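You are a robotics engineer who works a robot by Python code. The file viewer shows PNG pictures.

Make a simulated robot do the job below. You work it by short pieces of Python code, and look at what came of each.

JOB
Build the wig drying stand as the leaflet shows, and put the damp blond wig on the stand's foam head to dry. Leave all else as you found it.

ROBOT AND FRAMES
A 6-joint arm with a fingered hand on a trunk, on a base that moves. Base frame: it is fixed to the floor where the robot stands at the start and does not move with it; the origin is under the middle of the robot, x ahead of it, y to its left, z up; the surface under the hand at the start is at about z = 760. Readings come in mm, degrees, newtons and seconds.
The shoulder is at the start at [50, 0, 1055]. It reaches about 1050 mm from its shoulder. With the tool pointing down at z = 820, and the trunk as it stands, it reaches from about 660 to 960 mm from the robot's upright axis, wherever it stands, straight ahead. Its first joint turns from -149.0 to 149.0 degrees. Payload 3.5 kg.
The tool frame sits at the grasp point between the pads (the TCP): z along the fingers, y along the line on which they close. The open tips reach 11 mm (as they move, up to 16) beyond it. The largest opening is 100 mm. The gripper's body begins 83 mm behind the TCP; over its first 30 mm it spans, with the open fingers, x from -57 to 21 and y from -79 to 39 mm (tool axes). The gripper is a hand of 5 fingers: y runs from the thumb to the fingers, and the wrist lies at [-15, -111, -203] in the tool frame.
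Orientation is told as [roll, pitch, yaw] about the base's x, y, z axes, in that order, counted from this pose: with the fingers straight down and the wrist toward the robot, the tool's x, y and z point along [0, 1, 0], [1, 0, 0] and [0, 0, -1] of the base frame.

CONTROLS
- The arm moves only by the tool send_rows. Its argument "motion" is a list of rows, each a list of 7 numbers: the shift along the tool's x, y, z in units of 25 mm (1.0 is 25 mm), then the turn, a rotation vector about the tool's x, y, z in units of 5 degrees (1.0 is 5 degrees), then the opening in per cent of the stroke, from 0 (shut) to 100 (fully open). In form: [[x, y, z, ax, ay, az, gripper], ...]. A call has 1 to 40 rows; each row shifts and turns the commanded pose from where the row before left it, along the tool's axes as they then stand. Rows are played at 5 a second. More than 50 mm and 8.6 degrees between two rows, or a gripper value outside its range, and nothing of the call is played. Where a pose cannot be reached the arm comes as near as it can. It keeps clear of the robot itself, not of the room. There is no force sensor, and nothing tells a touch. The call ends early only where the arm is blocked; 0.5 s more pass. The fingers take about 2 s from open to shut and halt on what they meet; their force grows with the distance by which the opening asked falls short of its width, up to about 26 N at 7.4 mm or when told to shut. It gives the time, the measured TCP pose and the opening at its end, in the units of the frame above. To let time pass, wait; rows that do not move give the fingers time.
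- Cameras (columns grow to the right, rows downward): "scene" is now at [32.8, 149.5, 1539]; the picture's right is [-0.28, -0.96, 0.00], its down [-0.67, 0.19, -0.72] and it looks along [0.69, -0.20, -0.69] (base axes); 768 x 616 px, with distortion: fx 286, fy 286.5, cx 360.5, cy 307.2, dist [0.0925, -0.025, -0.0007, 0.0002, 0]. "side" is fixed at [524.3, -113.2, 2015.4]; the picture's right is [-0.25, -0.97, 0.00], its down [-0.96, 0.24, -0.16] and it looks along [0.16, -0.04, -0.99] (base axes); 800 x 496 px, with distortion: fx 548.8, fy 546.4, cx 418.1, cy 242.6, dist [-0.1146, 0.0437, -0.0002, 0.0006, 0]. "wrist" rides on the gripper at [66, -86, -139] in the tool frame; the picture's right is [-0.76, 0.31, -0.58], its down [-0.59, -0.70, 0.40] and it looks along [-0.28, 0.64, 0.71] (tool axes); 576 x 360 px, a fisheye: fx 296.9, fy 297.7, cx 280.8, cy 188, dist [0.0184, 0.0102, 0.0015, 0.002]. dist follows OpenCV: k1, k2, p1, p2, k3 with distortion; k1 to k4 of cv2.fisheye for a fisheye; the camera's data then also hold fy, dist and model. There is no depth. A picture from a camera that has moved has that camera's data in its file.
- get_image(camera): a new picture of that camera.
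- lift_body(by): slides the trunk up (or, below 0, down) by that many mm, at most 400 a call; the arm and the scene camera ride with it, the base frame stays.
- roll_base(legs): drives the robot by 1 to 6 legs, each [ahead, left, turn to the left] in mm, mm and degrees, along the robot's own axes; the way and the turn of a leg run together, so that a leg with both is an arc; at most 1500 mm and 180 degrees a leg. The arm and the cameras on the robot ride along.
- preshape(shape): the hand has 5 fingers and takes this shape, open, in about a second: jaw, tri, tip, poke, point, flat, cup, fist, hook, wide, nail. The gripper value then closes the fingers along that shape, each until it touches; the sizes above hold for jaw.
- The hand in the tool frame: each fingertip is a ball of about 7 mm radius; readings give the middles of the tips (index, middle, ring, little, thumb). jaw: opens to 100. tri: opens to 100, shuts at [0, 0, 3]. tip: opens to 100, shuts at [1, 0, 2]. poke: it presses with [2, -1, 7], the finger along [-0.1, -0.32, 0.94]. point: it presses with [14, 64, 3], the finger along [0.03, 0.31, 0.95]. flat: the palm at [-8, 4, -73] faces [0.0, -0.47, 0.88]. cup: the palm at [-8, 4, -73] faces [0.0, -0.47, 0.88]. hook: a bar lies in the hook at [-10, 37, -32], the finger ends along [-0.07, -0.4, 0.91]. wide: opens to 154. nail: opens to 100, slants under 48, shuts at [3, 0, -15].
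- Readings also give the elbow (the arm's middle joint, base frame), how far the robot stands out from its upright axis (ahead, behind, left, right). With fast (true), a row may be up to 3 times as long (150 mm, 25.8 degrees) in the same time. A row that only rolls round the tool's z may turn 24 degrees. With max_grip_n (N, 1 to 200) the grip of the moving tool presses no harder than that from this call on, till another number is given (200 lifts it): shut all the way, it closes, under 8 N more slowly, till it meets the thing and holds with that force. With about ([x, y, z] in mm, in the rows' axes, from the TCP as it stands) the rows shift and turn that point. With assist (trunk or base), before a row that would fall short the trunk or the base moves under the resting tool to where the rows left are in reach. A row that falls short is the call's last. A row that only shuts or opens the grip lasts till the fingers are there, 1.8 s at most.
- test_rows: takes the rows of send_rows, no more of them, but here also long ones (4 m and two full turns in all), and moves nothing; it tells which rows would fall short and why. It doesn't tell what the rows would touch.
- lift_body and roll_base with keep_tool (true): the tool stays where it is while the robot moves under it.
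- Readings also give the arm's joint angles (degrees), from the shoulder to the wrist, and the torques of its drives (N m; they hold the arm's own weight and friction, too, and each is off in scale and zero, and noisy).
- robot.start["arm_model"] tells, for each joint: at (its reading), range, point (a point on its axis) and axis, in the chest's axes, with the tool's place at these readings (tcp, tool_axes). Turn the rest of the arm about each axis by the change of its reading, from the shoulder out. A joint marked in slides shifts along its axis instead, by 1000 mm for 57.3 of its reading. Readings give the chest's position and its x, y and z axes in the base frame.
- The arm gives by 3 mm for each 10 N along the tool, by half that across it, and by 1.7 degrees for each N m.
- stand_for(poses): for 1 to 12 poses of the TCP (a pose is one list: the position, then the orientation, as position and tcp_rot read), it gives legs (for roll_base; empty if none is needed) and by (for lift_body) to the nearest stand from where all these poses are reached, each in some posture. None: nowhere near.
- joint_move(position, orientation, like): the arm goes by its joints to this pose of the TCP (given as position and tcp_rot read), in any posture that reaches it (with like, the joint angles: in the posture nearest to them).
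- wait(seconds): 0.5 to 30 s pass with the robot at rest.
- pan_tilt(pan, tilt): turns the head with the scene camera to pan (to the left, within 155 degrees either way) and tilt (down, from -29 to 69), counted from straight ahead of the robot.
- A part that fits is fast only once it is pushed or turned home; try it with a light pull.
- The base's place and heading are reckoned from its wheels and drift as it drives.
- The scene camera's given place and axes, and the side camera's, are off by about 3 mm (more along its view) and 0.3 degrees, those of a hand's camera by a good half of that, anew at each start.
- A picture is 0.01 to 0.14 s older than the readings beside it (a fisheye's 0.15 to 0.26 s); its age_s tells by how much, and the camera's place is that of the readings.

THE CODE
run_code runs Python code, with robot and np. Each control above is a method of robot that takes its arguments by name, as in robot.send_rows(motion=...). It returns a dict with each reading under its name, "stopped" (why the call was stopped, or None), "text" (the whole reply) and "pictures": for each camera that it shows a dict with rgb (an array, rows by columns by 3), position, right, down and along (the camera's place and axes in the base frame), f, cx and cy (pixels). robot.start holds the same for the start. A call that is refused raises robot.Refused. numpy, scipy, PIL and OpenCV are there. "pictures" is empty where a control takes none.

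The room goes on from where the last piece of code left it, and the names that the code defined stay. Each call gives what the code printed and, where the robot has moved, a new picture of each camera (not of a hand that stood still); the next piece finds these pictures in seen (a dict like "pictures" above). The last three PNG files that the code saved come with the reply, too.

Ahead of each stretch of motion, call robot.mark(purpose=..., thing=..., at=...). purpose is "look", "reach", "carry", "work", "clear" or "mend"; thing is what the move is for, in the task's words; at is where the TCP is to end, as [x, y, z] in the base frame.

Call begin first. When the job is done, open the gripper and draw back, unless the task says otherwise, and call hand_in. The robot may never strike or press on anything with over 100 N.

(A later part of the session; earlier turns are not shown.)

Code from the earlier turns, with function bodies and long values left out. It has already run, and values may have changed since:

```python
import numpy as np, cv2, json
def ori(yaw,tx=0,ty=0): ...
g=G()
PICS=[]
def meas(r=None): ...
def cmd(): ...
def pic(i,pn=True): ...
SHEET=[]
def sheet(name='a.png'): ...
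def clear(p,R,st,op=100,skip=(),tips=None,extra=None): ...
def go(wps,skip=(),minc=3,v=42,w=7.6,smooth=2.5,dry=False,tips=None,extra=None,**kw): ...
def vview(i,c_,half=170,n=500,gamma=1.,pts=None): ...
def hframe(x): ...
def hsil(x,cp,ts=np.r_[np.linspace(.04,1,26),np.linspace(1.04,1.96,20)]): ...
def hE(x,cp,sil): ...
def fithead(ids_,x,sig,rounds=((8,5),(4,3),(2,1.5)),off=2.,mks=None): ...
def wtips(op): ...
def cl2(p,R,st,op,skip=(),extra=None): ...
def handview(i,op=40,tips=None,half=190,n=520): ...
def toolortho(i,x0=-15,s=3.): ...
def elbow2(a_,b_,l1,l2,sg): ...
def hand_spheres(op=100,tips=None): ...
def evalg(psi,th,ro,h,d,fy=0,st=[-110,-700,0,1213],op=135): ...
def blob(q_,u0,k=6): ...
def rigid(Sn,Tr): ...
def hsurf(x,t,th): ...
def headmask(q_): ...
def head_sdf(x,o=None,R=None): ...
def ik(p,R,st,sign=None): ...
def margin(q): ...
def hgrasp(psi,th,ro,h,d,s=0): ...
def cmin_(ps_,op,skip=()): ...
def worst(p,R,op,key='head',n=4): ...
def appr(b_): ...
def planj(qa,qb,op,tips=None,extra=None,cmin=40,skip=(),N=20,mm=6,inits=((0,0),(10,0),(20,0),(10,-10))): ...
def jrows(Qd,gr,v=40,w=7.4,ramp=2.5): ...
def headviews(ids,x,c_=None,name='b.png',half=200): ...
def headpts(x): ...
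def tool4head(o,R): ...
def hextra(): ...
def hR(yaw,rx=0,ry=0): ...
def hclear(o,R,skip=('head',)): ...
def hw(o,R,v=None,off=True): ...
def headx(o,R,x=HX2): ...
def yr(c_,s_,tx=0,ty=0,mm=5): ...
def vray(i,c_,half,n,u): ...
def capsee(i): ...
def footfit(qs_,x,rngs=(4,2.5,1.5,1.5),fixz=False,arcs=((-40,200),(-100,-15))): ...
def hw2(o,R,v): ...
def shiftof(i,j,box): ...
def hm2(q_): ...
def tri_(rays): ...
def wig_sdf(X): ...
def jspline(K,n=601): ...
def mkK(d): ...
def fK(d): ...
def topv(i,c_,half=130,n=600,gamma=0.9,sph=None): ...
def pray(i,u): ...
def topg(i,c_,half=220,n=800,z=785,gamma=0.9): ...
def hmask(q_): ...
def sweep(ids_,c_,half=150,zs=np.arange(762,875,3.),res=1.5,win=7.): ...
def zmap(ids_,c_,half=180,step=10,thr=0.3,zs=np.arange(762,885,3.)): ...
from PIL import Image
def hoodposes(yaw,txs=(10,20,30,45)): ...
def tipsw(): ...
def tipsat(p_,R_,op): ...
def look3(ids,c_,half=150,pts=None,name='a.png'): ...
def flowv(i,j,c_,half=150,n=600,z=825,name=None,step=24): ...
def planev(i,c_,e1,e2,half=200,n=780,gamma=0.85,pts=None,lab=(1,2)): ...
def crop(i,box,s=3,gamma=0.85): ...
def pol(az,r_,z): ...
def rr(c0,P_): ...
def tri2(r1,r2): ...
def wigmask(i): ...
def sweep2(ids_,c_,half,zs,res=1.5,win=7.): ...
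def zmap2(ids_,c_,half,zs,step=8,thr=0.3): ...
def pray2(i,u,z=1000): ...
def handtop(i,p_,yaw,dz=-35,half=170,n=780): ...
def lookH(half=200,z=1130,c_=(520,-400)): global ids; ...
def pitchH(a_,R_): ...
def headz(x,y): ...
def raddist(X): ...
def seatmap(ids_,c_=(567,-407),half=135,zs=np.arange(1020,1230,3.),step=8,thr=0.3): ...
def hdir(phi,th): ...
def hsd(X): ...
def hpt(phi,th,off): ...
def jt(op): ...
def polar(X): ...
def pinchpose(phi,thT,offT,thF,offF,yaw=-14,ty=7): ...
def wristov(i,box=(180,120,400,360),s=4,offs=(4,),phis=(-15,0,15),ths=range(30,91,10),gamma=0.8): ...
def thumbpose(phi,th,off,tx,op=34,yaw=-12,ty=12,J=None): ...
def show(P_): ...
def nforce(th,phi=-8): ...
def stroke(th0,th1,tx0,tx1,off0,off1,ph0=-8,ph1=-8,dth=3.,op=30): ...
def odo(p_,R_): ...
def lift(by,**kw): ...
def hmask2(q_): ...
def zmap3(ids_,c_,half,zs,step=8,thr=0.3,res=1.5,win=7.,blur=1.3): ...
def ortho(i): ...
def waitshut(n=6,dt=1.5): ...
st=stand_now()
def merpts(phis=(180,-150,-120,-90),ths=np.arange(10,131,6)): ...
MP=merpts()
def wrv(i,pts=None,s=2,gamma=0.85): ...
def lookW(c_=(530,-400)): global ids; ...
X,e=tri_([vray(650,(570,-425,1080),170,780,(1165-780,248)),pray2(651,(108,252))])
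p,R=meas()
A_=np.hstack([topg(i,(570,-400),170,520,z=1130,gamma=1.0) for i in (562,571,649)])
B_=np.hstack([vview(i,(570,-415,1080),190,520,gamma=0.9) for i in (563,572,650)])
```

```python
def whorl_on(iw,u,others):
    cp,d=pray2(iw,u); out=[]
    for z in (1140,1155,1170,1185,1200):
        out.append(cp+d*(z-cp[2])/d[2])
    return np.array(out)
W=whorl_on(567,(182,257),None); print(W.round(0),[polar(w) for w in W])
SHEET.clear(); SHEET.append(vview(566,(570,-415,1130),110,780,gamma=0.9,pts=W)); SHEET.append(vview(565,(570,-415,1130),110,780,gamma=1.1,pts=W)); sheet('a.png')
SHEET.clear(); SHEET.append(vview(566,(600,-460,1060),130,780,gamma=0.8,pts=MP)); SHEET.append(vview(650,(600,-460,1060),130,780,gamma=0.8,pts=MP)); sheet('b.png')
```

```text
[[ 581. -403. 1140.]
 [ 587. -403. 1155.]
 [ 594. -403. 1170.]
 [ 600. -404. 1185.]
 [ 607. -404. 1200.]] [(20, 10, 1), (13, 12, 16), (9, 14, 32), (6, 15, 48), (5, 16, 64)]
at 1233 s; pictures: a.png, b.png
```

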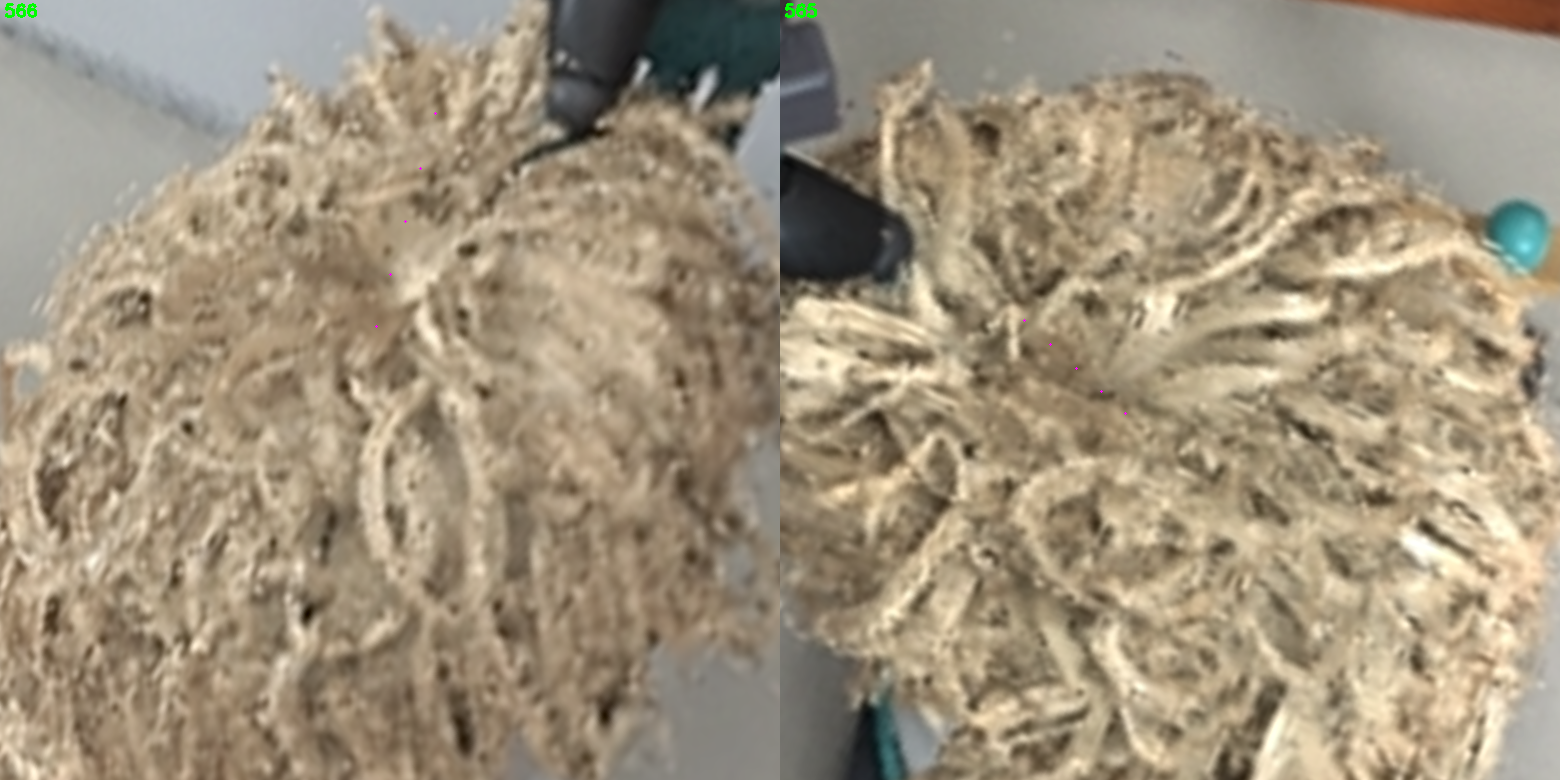

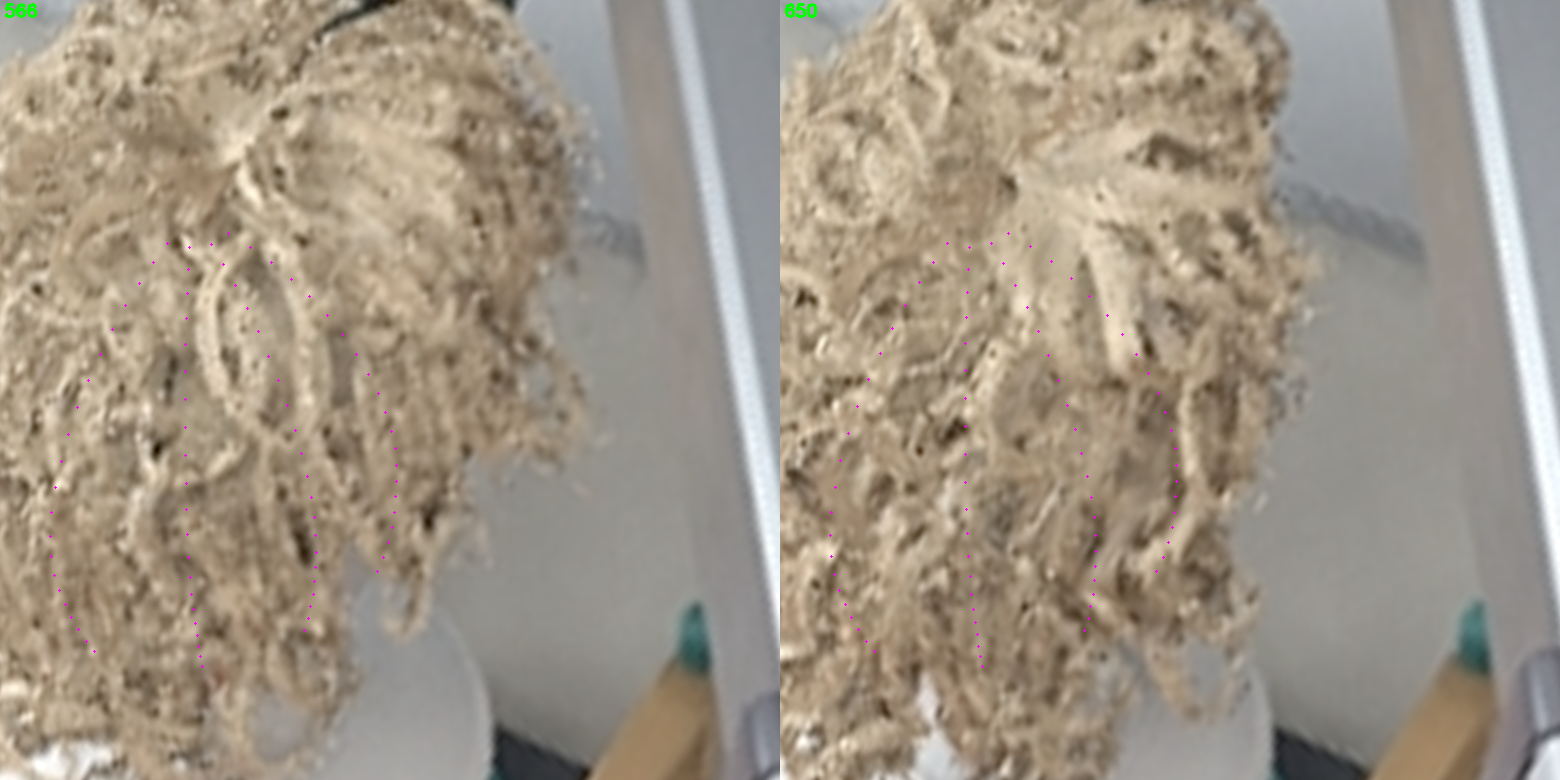

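```python
r=go([((622,-380,1168),ori(72,0,8),0,5),((622,-365,1148),ori(72,0,8),0,4)],skip=('wig',))
lookW((570,-410)); print([polar(t_) for t_ in tipsw()])
```

```text
rows 16 margin 33.9 jump 0 qmin [-38. 101.   0.  12.  26. -78. -33.] qmax [-35. 104.   0.  12.  27. -74. -32.] {'head': 15}
t 1236.4 at [ 626.  -364.5 1146.9] err [ 4.   0.5 -1.1] rerr [-0.22 -0.03  0.4 ] w 2.7 F [-0.9 -0.9  1. ] t6 -0.02
pics {'side': 652, 'scene': 653, 'wrist': 654}
[[622.0, -353.0, 1146.0], [639.0, -357.0, 1141.0], [654.0, -369.0, 1143.0], [669.0, -374.0, 1153.0], [625.0, -373.0, 1143.0]]
[(45, 43, 33), (35, 49, 36), (24, 50, 41), (18, 50, 56), (31, 40, 24)]
at 1237 s; pictures: scene, wrist, side, a.png, b.png
```

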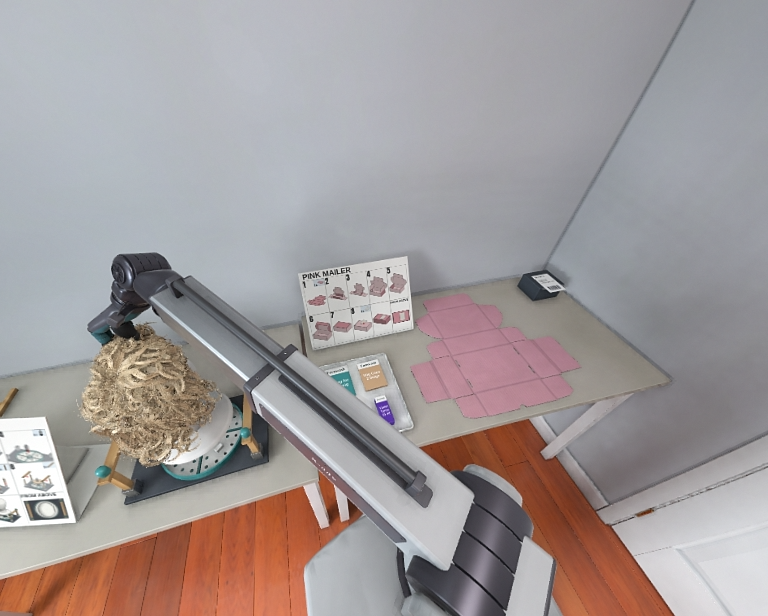

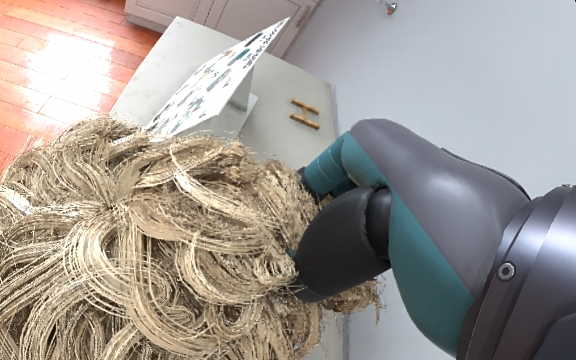

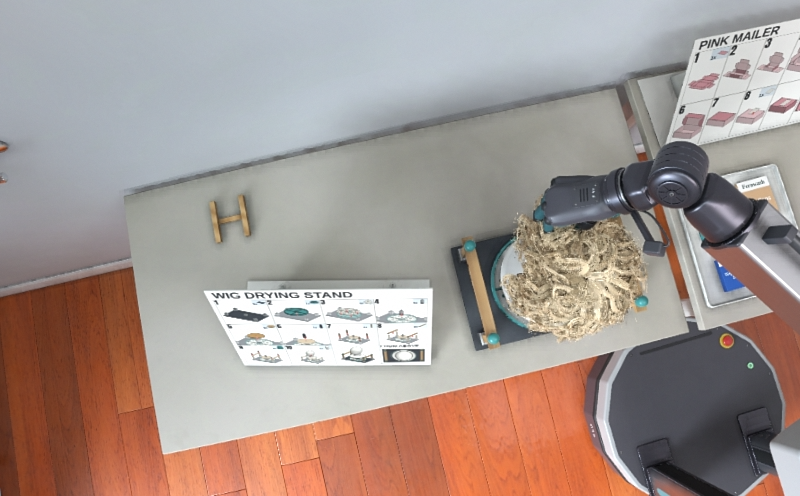

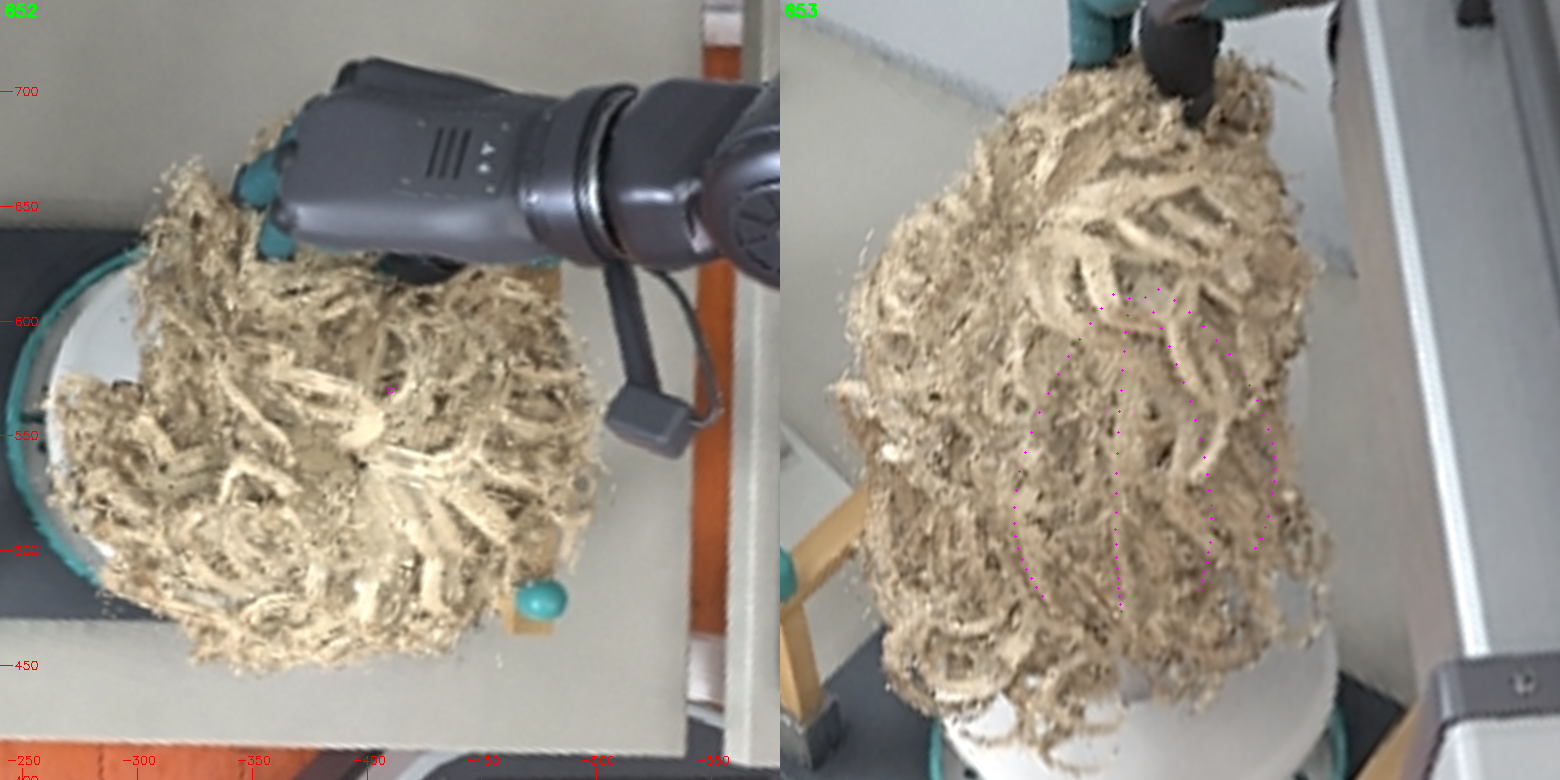

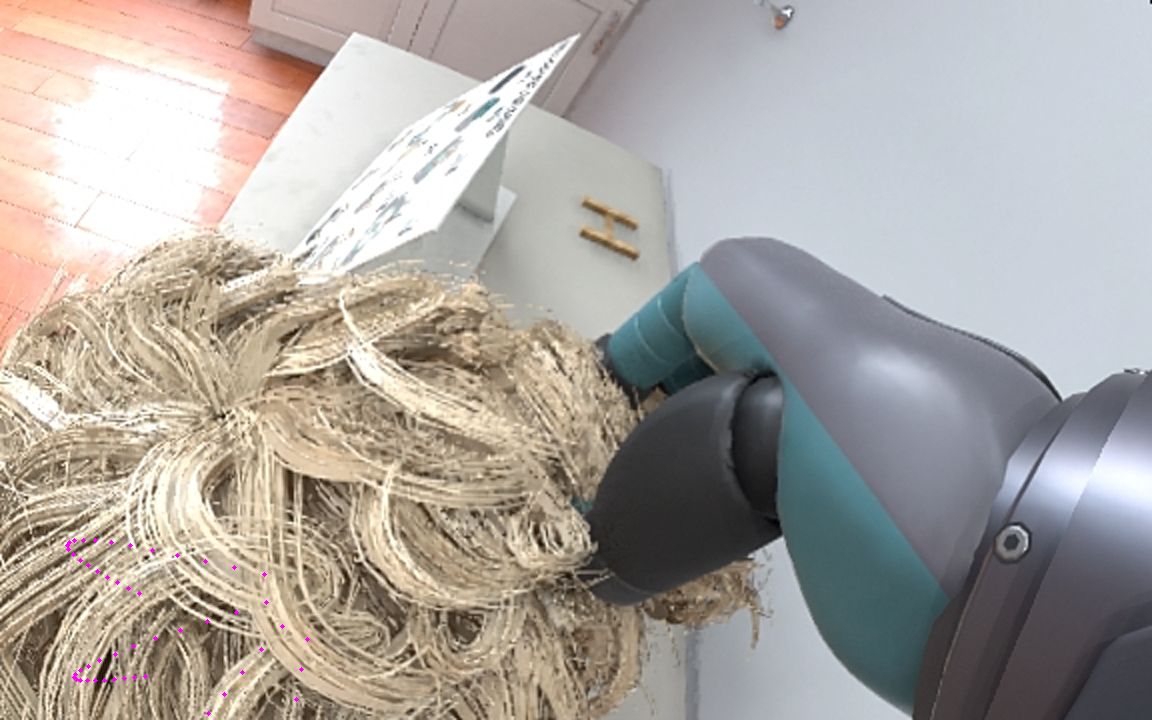

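```python
cs=np.array(pic(652)['position'])
X,e=tri_([rr(cs,(541,-396,1130)),pray2(654,(110,208))]); print('whorl',X,e,polar(X))
X,e=tri_([vray(653,(570,-425,1080),170,780,(1022-780,240)),pray2(654,(110,208))]); print('whorl',X,e,polar(X))
MP2=merpts((-150,-120,-90,-60,-30))
SHEET.clear(); SHEET.append(vview(653,(600,-460,1080),120,780,gamma=0.85)); SHEET.append(vview(653,(600,-460,1080),120,780,gamma=0.85,pts=MP2)); sheet('a.png')
seatmap([652,653],c_=(560,-407),half=135,thr=0.3)
seatmap([652,654],c_=(560,-407),half=135,thr=0.3)
```

```text
whorl [ 538.38 -382.68 1172.83] [1.8, 1.8] (140, 19, 38)
whorl [ 535.12 -378.87 1167.85] [2.0, 2.0] (139, 22, 35)
      -278 -290 -302 -314 -326 -338 -350 -362 -374 -386 -398 -410 -422 -434 -446 -459 -471 -483 -495 -507 -519 -531
  688    .    .    .    .    .    .    .    .    .    .    .    .    .    .    .    .    .    .    .    .    .    .
  676    .    .    .    .    .    .    .    .    .    .    .    .    .    .    .    .    .    .    .    .    .    .
  664    .    .    .    .    .   37    .    .    .    .    .    .    .    .    .    .    .    .    .    .    .    .
  652    .    .    .    .    .   27   19    .    .    .    .    .    .    .    .    .    .    .    .    .    .    .
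  640    .    .    .    .    .   24    .    .    .    .    .    .    .    .    .    .    .    .    .    .    .    .
  628    .    .    .    .   26   17    .    .  -14    .    .    .    .    .    .    .    .    .    .    .    .    .
  616    .    .    .    .    .    .   17    .    .    .    .    .    .    .    .    .    .    .    .    .    .    .
  604    .    .    .    .    .    1   -9    .    .    .    .    .    .    .    .    .    .    .    .    .    .    .
  592    .    .    .   39    .    9    0  -10    .  -34  -39   67    .    .    .   28   37    .    .    .    .    .
  580    .    .    .    .    .    7   40    .    7    6  -19    .    .   80  -18    .    .    7    .    .    .    .
  568    .    .    .    .   58   53    0    .    1  -27    0    .    .   62   62  -22    .    .    .    .    .    .
  556    .    .    .    .    .   54   50    .    .  -27  -37  -37   64   63   66    .    .    .    .    .    .    .
  544    .    .    .    .    .   55   51  -18  -28   25  -33  -59   62   64   67   71   50    .    .    .    .    .
  532    .    .    .   24    .   57   54   20  -26   42  -15   46   67   69   72   26   28    7    .    .    .    .
  520    .    .    .    .   32    .   57   52  -19    .    .   52   53   58   32   30    2   11    .    .    .    .
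  507    .    .    .    .    .    .    .    .    .    .   60   56   57   59   65    0   10    .    .    .    .    .
  495    .    .    .   39   63   58   57    .    .    .    .    .    .    6   -2    5   19    .    .    .    .    .
  483    .    .    .    .    .    .    .   18   11    7    .    .    .    .    .    .    .    .    .    .    .    .
  471    .    .    .    .    .   38    .    .    .   15    .    .    .    .    .    .    .    .    .    .    .    .
  459    .    .    .    .    .    .    .    .    .    .    .    .    .    .    .    .    .    .    .    .    .    .
  447    .    .    .    .    .    .    .    .    .    .    .    .    .    .    .    .    .    .    .    .    .    .
  435    .    .    .    .    .    .    .    .    .    .    .    .    .    .    .    .    .    .    .    .    .    .
      -278 -290 -302 -314 -326 -338 -350 -362 -374 -386 -398 -410 -422 -434 -446 -459 -471 -483 -495 -507 -519 -531
  688    .    .    .    .    .    .    .    .    .    .    .    .    .    .    .    .    .    .    .    .    .    .
  676    .    .    .    .    .    .   47    .    .    .    .    .    .    .    .    .    .    .    .    .    .    .
  664    .    .    .    .    .    .   33    .    .    .    .    .    .    .    .    .    .    .    .    .    .    .
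  652    .    .    .    .    .    .    .    .    .    .    .    .    .    .    .    .    .    .    .    .    .    .
  640    .    .    .    .    .    .   11    3    4    .    .    .    .    .    .    .    .    .    .    .    .    .
  628    .    .    .   51   24    .    3    6   -3    .    .    .    .    .    .    .    .    .    .    .    .    .
  616    .    .    .   46    .    .   -2    .    .    .    .    .    .    .    .    .    .    .    .    .    .    .
  604    .    .    .    .   41    .    .  -16    .    .  -45  -48    .    .    .    .    .    .    .    .    .    .
  592    .    .    .    .   11    .    .   63  -25    .  -49    0   68  -38    .    .    .    .    .    .    .    .
  580    .    .    .   19   29   21   32   65  -30   79  -39    3  -23  -42    .    .    .    .    .    .    .    .
  568   61   51   33   19   14   39   31  -21  -31   79    .  -29  -24    .    .    .    .    .    .    .    .    .
  556   57    .    .   25   14    6   32   26    .    .   63  -34  -38   60    .    .    .    .    .    .    .    .
  544    .    .   38   26   14    2    .   30    .   11    6   64  -35  -21    .    .    .    .    .    .    .    .
  532  124   48   43   31    .    3   51   46   65   14   12    .  -42   66    .    .    .    .    .    .    .    .
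  520    .   51   47   36    .   14   35  -14  -23    .   53    .    .   31    .    .    .    .    .    .    .    .
  507    .   55    .    .    .    .    .   -7   13    9    .    .   -5   30   32    .    .    .    .    .    .    .
  495    .    .   49   39   29   41    9    1    6   -6   -8    .    .    .    .    .    .    .    .    .    .    .
  483    .    .   55   45    .    .   18   31    .    4   19    8    .    .    .    .    .    .    .    .    .    .
  471    .    .    .    .    .   39    .   38    .    .    .    .    .    .    .    .    .    .    .    .    .    .
  459    .    .    .    .    .    .   37   31   26    .    .    .    .    .   37    .    .    .    .    .    .    .
  447    .    .    .    .    .    .    .    .    .    .    .    .    .    .   48    .    .    .    .    .    .    .
  435    .    .    .    .    .    .    .    .    .    .    .    .    .    .    .    .    .    .    .    .    .    .
at 1237 s; pictures: a.png
```

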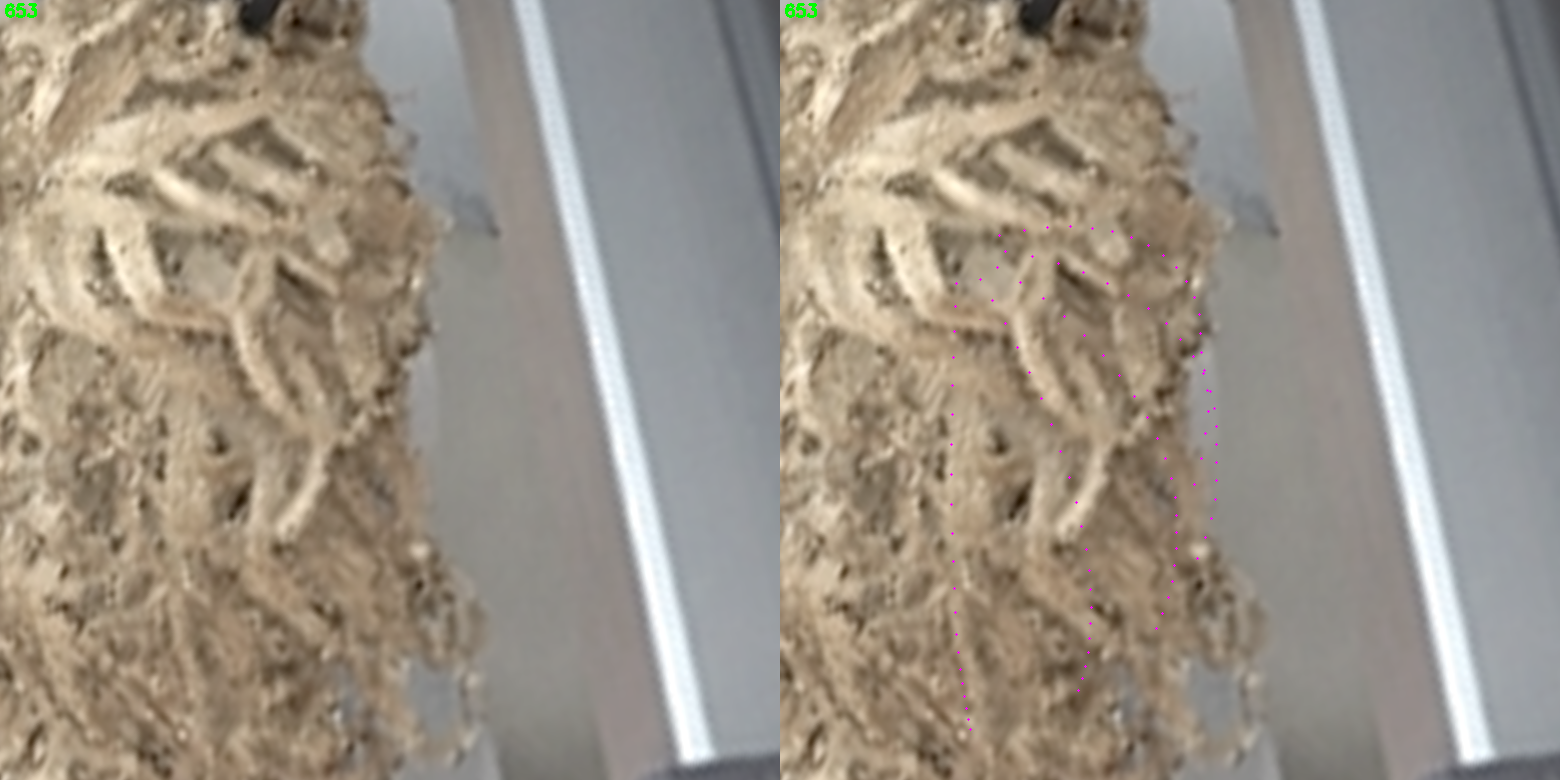

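```python
print([(i,PICS[i]['cam']) for i in range(594,625)])
L=[i for i in range(594,620) if PICS[i]['cam']=='wrist']
ims=[np.ascontiguousarray((255*(PICS[i]['rgb']/255.)**0.75).astype(np.uint8)) for i in L]
for im,i in zip(ims,L): cv2.putText(im,str(i),(4,16),0,0.6,(0,255,0),2)
while len(ims)%3: ims.append(ims[0]*0)
Image.fromarray(np.vstack([np.hstack(ims[k:k+3]) for k in range(0,len(ims),3)])).save('a.png')
```

```text
[(594, 'side'), (595, 'scene'), (596, 'wrist'), (597, 'wrist'), (598, 'side'), (599, 'wrist'), (600, 'side'), (601, 'wrist'), (602, 'side'), (603, 'wrist'), (604, 'side'), (605, 'wrist'), (606, 'side'), (607, 'wrist'), (608, 'side'), (609, 'wrist'), (610, 'side'), (611, 'wrist'), (612, 'side'), (613, 'wrist'), (614, 'side'), (615, 'scene'), (616, 'wrist'), (617, 'side'), (618, 'wrist'), (619, 'side'), (620, 'scene'), (621, 'wrist'), (622, 'side'), (623, 'scene'), (624, 'wrist')]
at 1237 s; pictures: a.png
```

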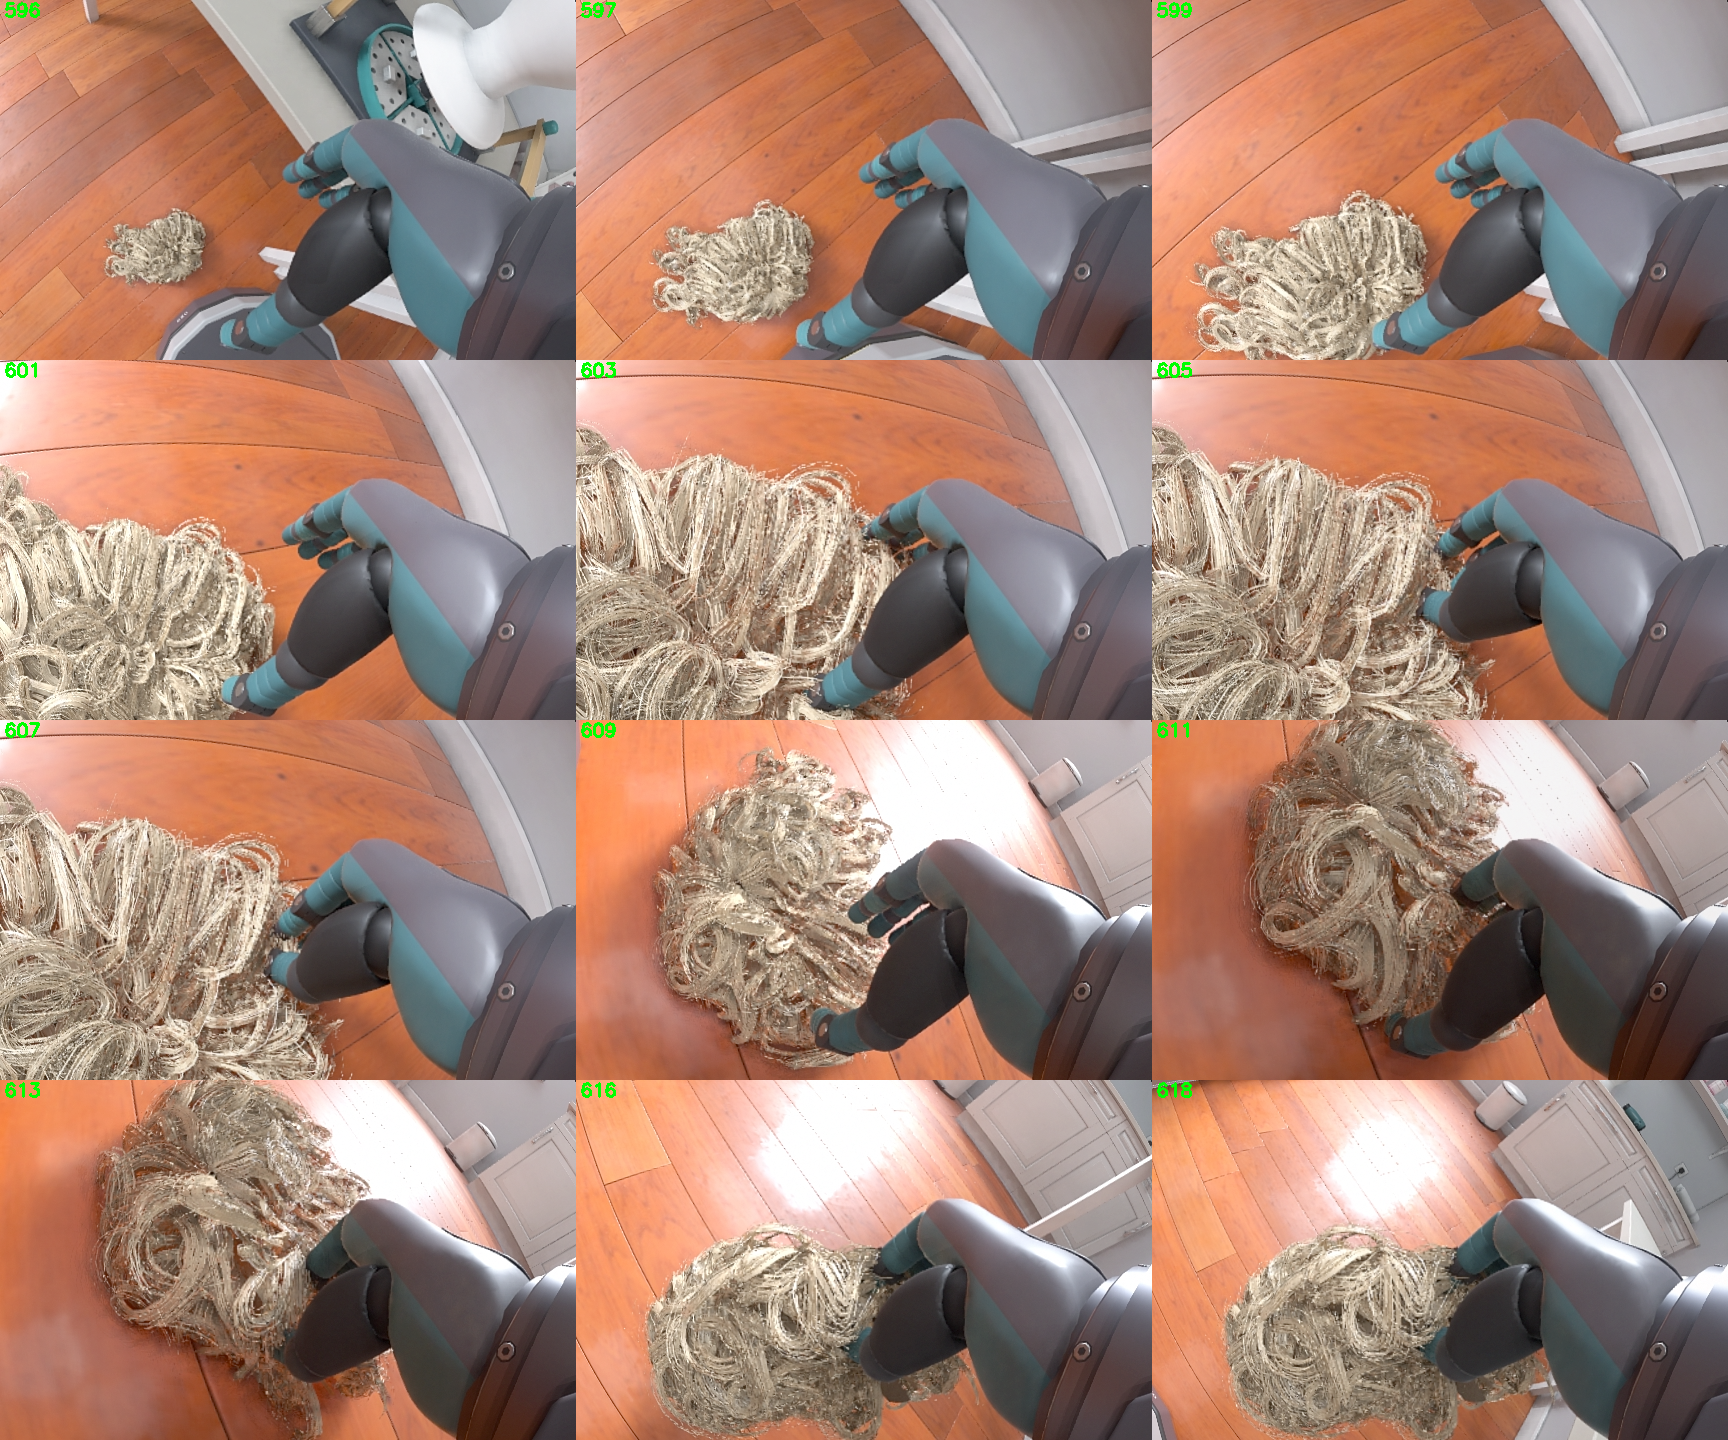

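```python
from scipy.spatial.transform import Rotation as Rot
def fore(phi,th,off,yaw,pitch,roll=0):
    R_=Rot.from_euler('y',pitch,degrees=True).as_matrix()@Rot.from_euler('x',roll,degrees=True).as_matrix()@ori(yaw,0,0)
    return hpt(phi,th,off),R_
pc,Rc=cmd(); print(Rot.from_matrix(Rc@ori(72,0,0).T).as_euler('xyz',degrees=True), polar(pc))
for yaw in (65,75,85):
  for pitch in (10,20,30,40):
    p_,R_=fore(-5,52,24,yaw,pitch); q=ik(p_,R_,st)[0]
    T=[polar(p_+R_@np.array(f))[2] for f in g.last['fingertips']]
    print(yaw,pitch,p_.round(0),round(margin(q)),T,{k:round(v) for k,v in clear(p_,R_,st,3,('wig',),None,None).items() if v<70})
```

```text
[2.49 7.61 0.17] (38, 39, 29)
65 10 [ 652. -415. 1129.] 38 [21, 29, 43, 61, 22] {'head': 13}
65 20 [ 652. -415. 1129.] 30 [21, 27, 40, 58, 22] {'head': 13}
65 30 [ 652. -415. 1129.] 21 [21, 24, 36, 54, 22] {'head': 14}
65 40 [ 652. -415. 1129.] 12 [21, 22, 32, 48, 22] {'head': 14}
75 10 [ 652. -415. 1129.] 35 [19, 29, 43, 62, 23] {'head': 13}
75 20 [ 652. -415. 1129.] 26 [20, 26, 40, 58, 22] {'head': 14}
75 30 [ 652. -415. 1129.] 17 [21, 24, 36, 53, 22] {'head': 14}
75 40 [ 652. -415. 1129.] 9 [21, 21, 31, 48, 22] {'head': 15}
85 10 [ 652. -415. 1129.] 24 [18, 27, 43, 61, 23] {'head': 12}
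85 20 [ 652. -415. 1129.] 21 [19, 25, 39, 57, 23] {'head': 13}
85 30 [ 652. -415. 1129.] 13 [20, 23, 35, 53, 22] {'head': 14}
85 40 [ 652. -415. 1129.] 6 [21, 21, 31, 47, 22] {'head': 14}
at 1237 s; pictures: none, as the robot has not moved
```

```python
r=go([(*fore(15,46,28,72,14),0,4),(*fore(-8,51,24,72,22),0,4)],skip=('wig',))
lookW((570,-410)); print([polar(t_) for t_ in tipsw()])
```

```text
rows 21 margin 26.9 jump 1 qmin [-38.  99.   0.  12.  26. -86. -32.] qmax [-31. 101.   0.  14.  34. -74. -31.] {'head': 13}
t 1241.6 at [ 655.4 -420.  1129.9] err [ 5.2 -0.8 -0.7] rerr [-0.18 -0.07  0.08] w 2.7 F [-0.8  1.3  0.2] t6 -0.04
pics {'side': 655, 'scene': 656, 'wrist': 657}
[[651.0, -409.0, 1129.0], [666.0, -412.0, 1120.0], [681.0, -425.0, 1120.0], [698.0, -429.0, 1125.0], [654.0, -428.0, 1127.0]]
[(-1, 52, 23), (-3, 60, 29), (-9, 64, 43), (-9, 65, 61), (-13, 54, 26)]
at 1242 s; pictures: scene, wrist, side, a.png, b.png
```

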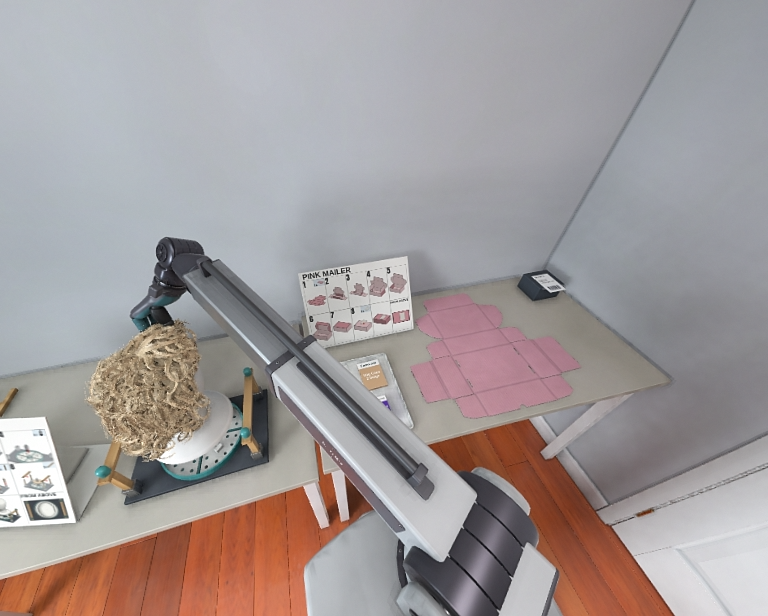

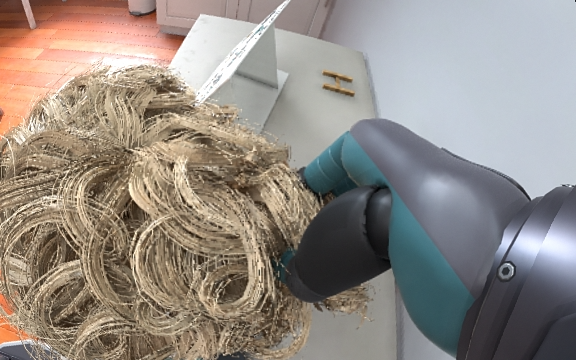

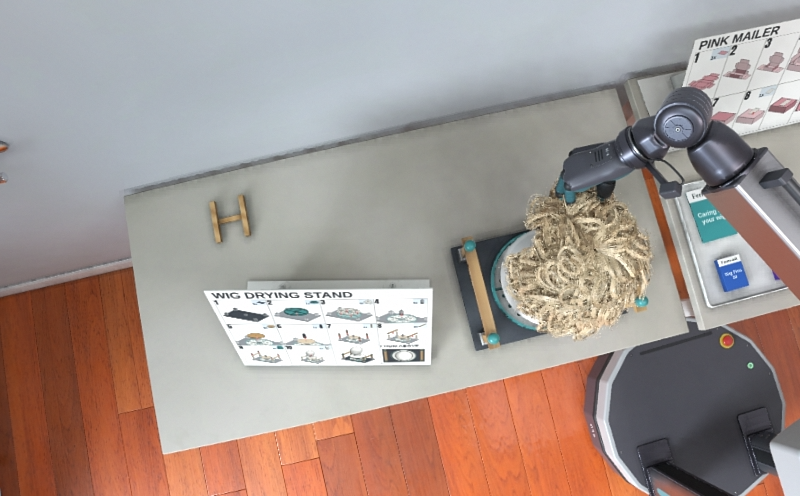

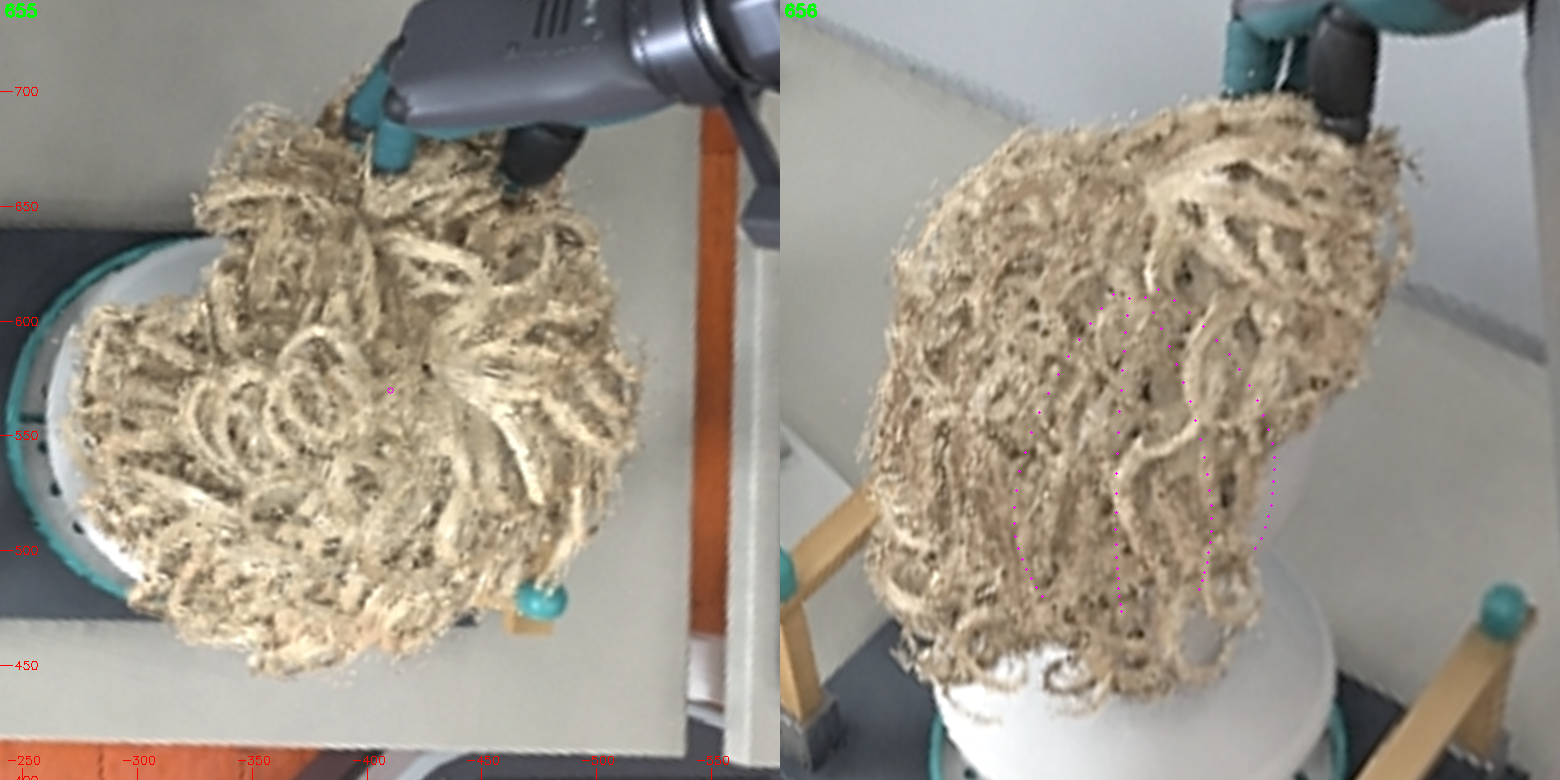

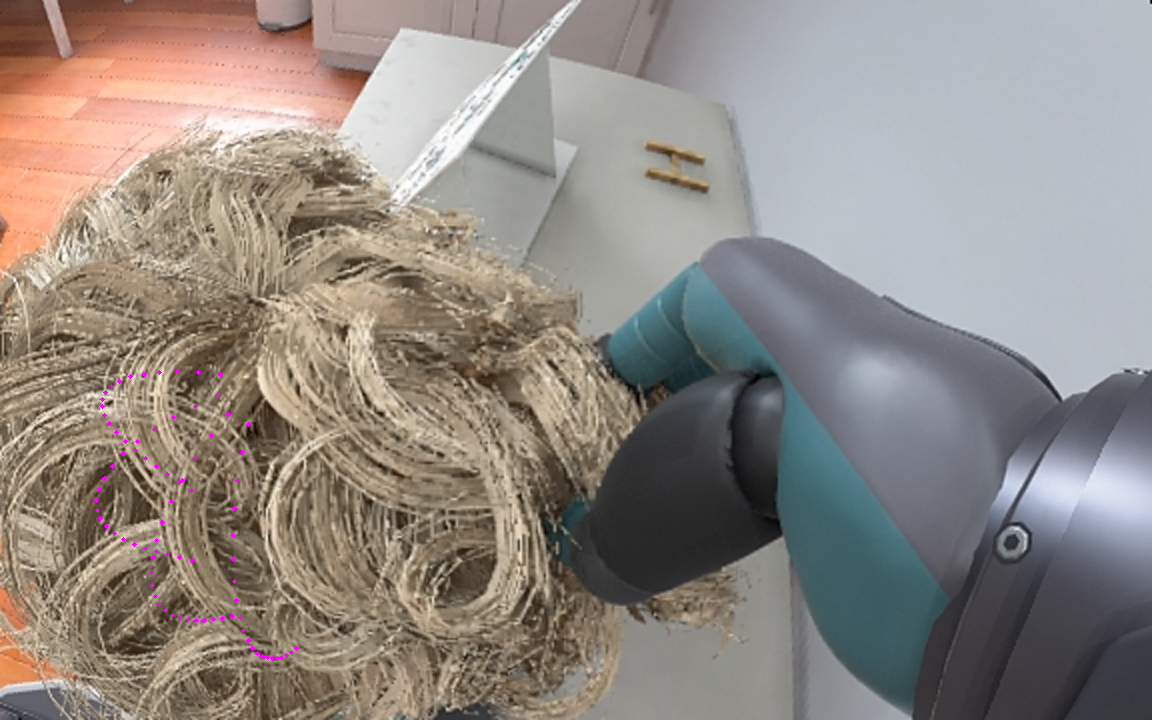

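```python
cs=np.array(pic(655)['position'])
X,e=tri_([rr(cs,(578,-426,1130)),pray2(657,(132,150))]); print('whorl',X,e,polar(X))
A_=np.hstack([topg(i,(570,-400),150,780,z=1130,gamma=1.15) for i in (565,655)])
Image.fromarray(A_).save('a.png')
B_=np.hstack([vview(i,(570,-425,1080),160,780,gamma=0.9,pts=MP2) for i in (566,656)])
Image.fromarray(B_).save('b.png')
```

```text
whorl [ 575.77 -407.3  1181.08] [1.1, 1.1] (1, 4, 41)
at 1242 s; pictures: a.png, b.png
```

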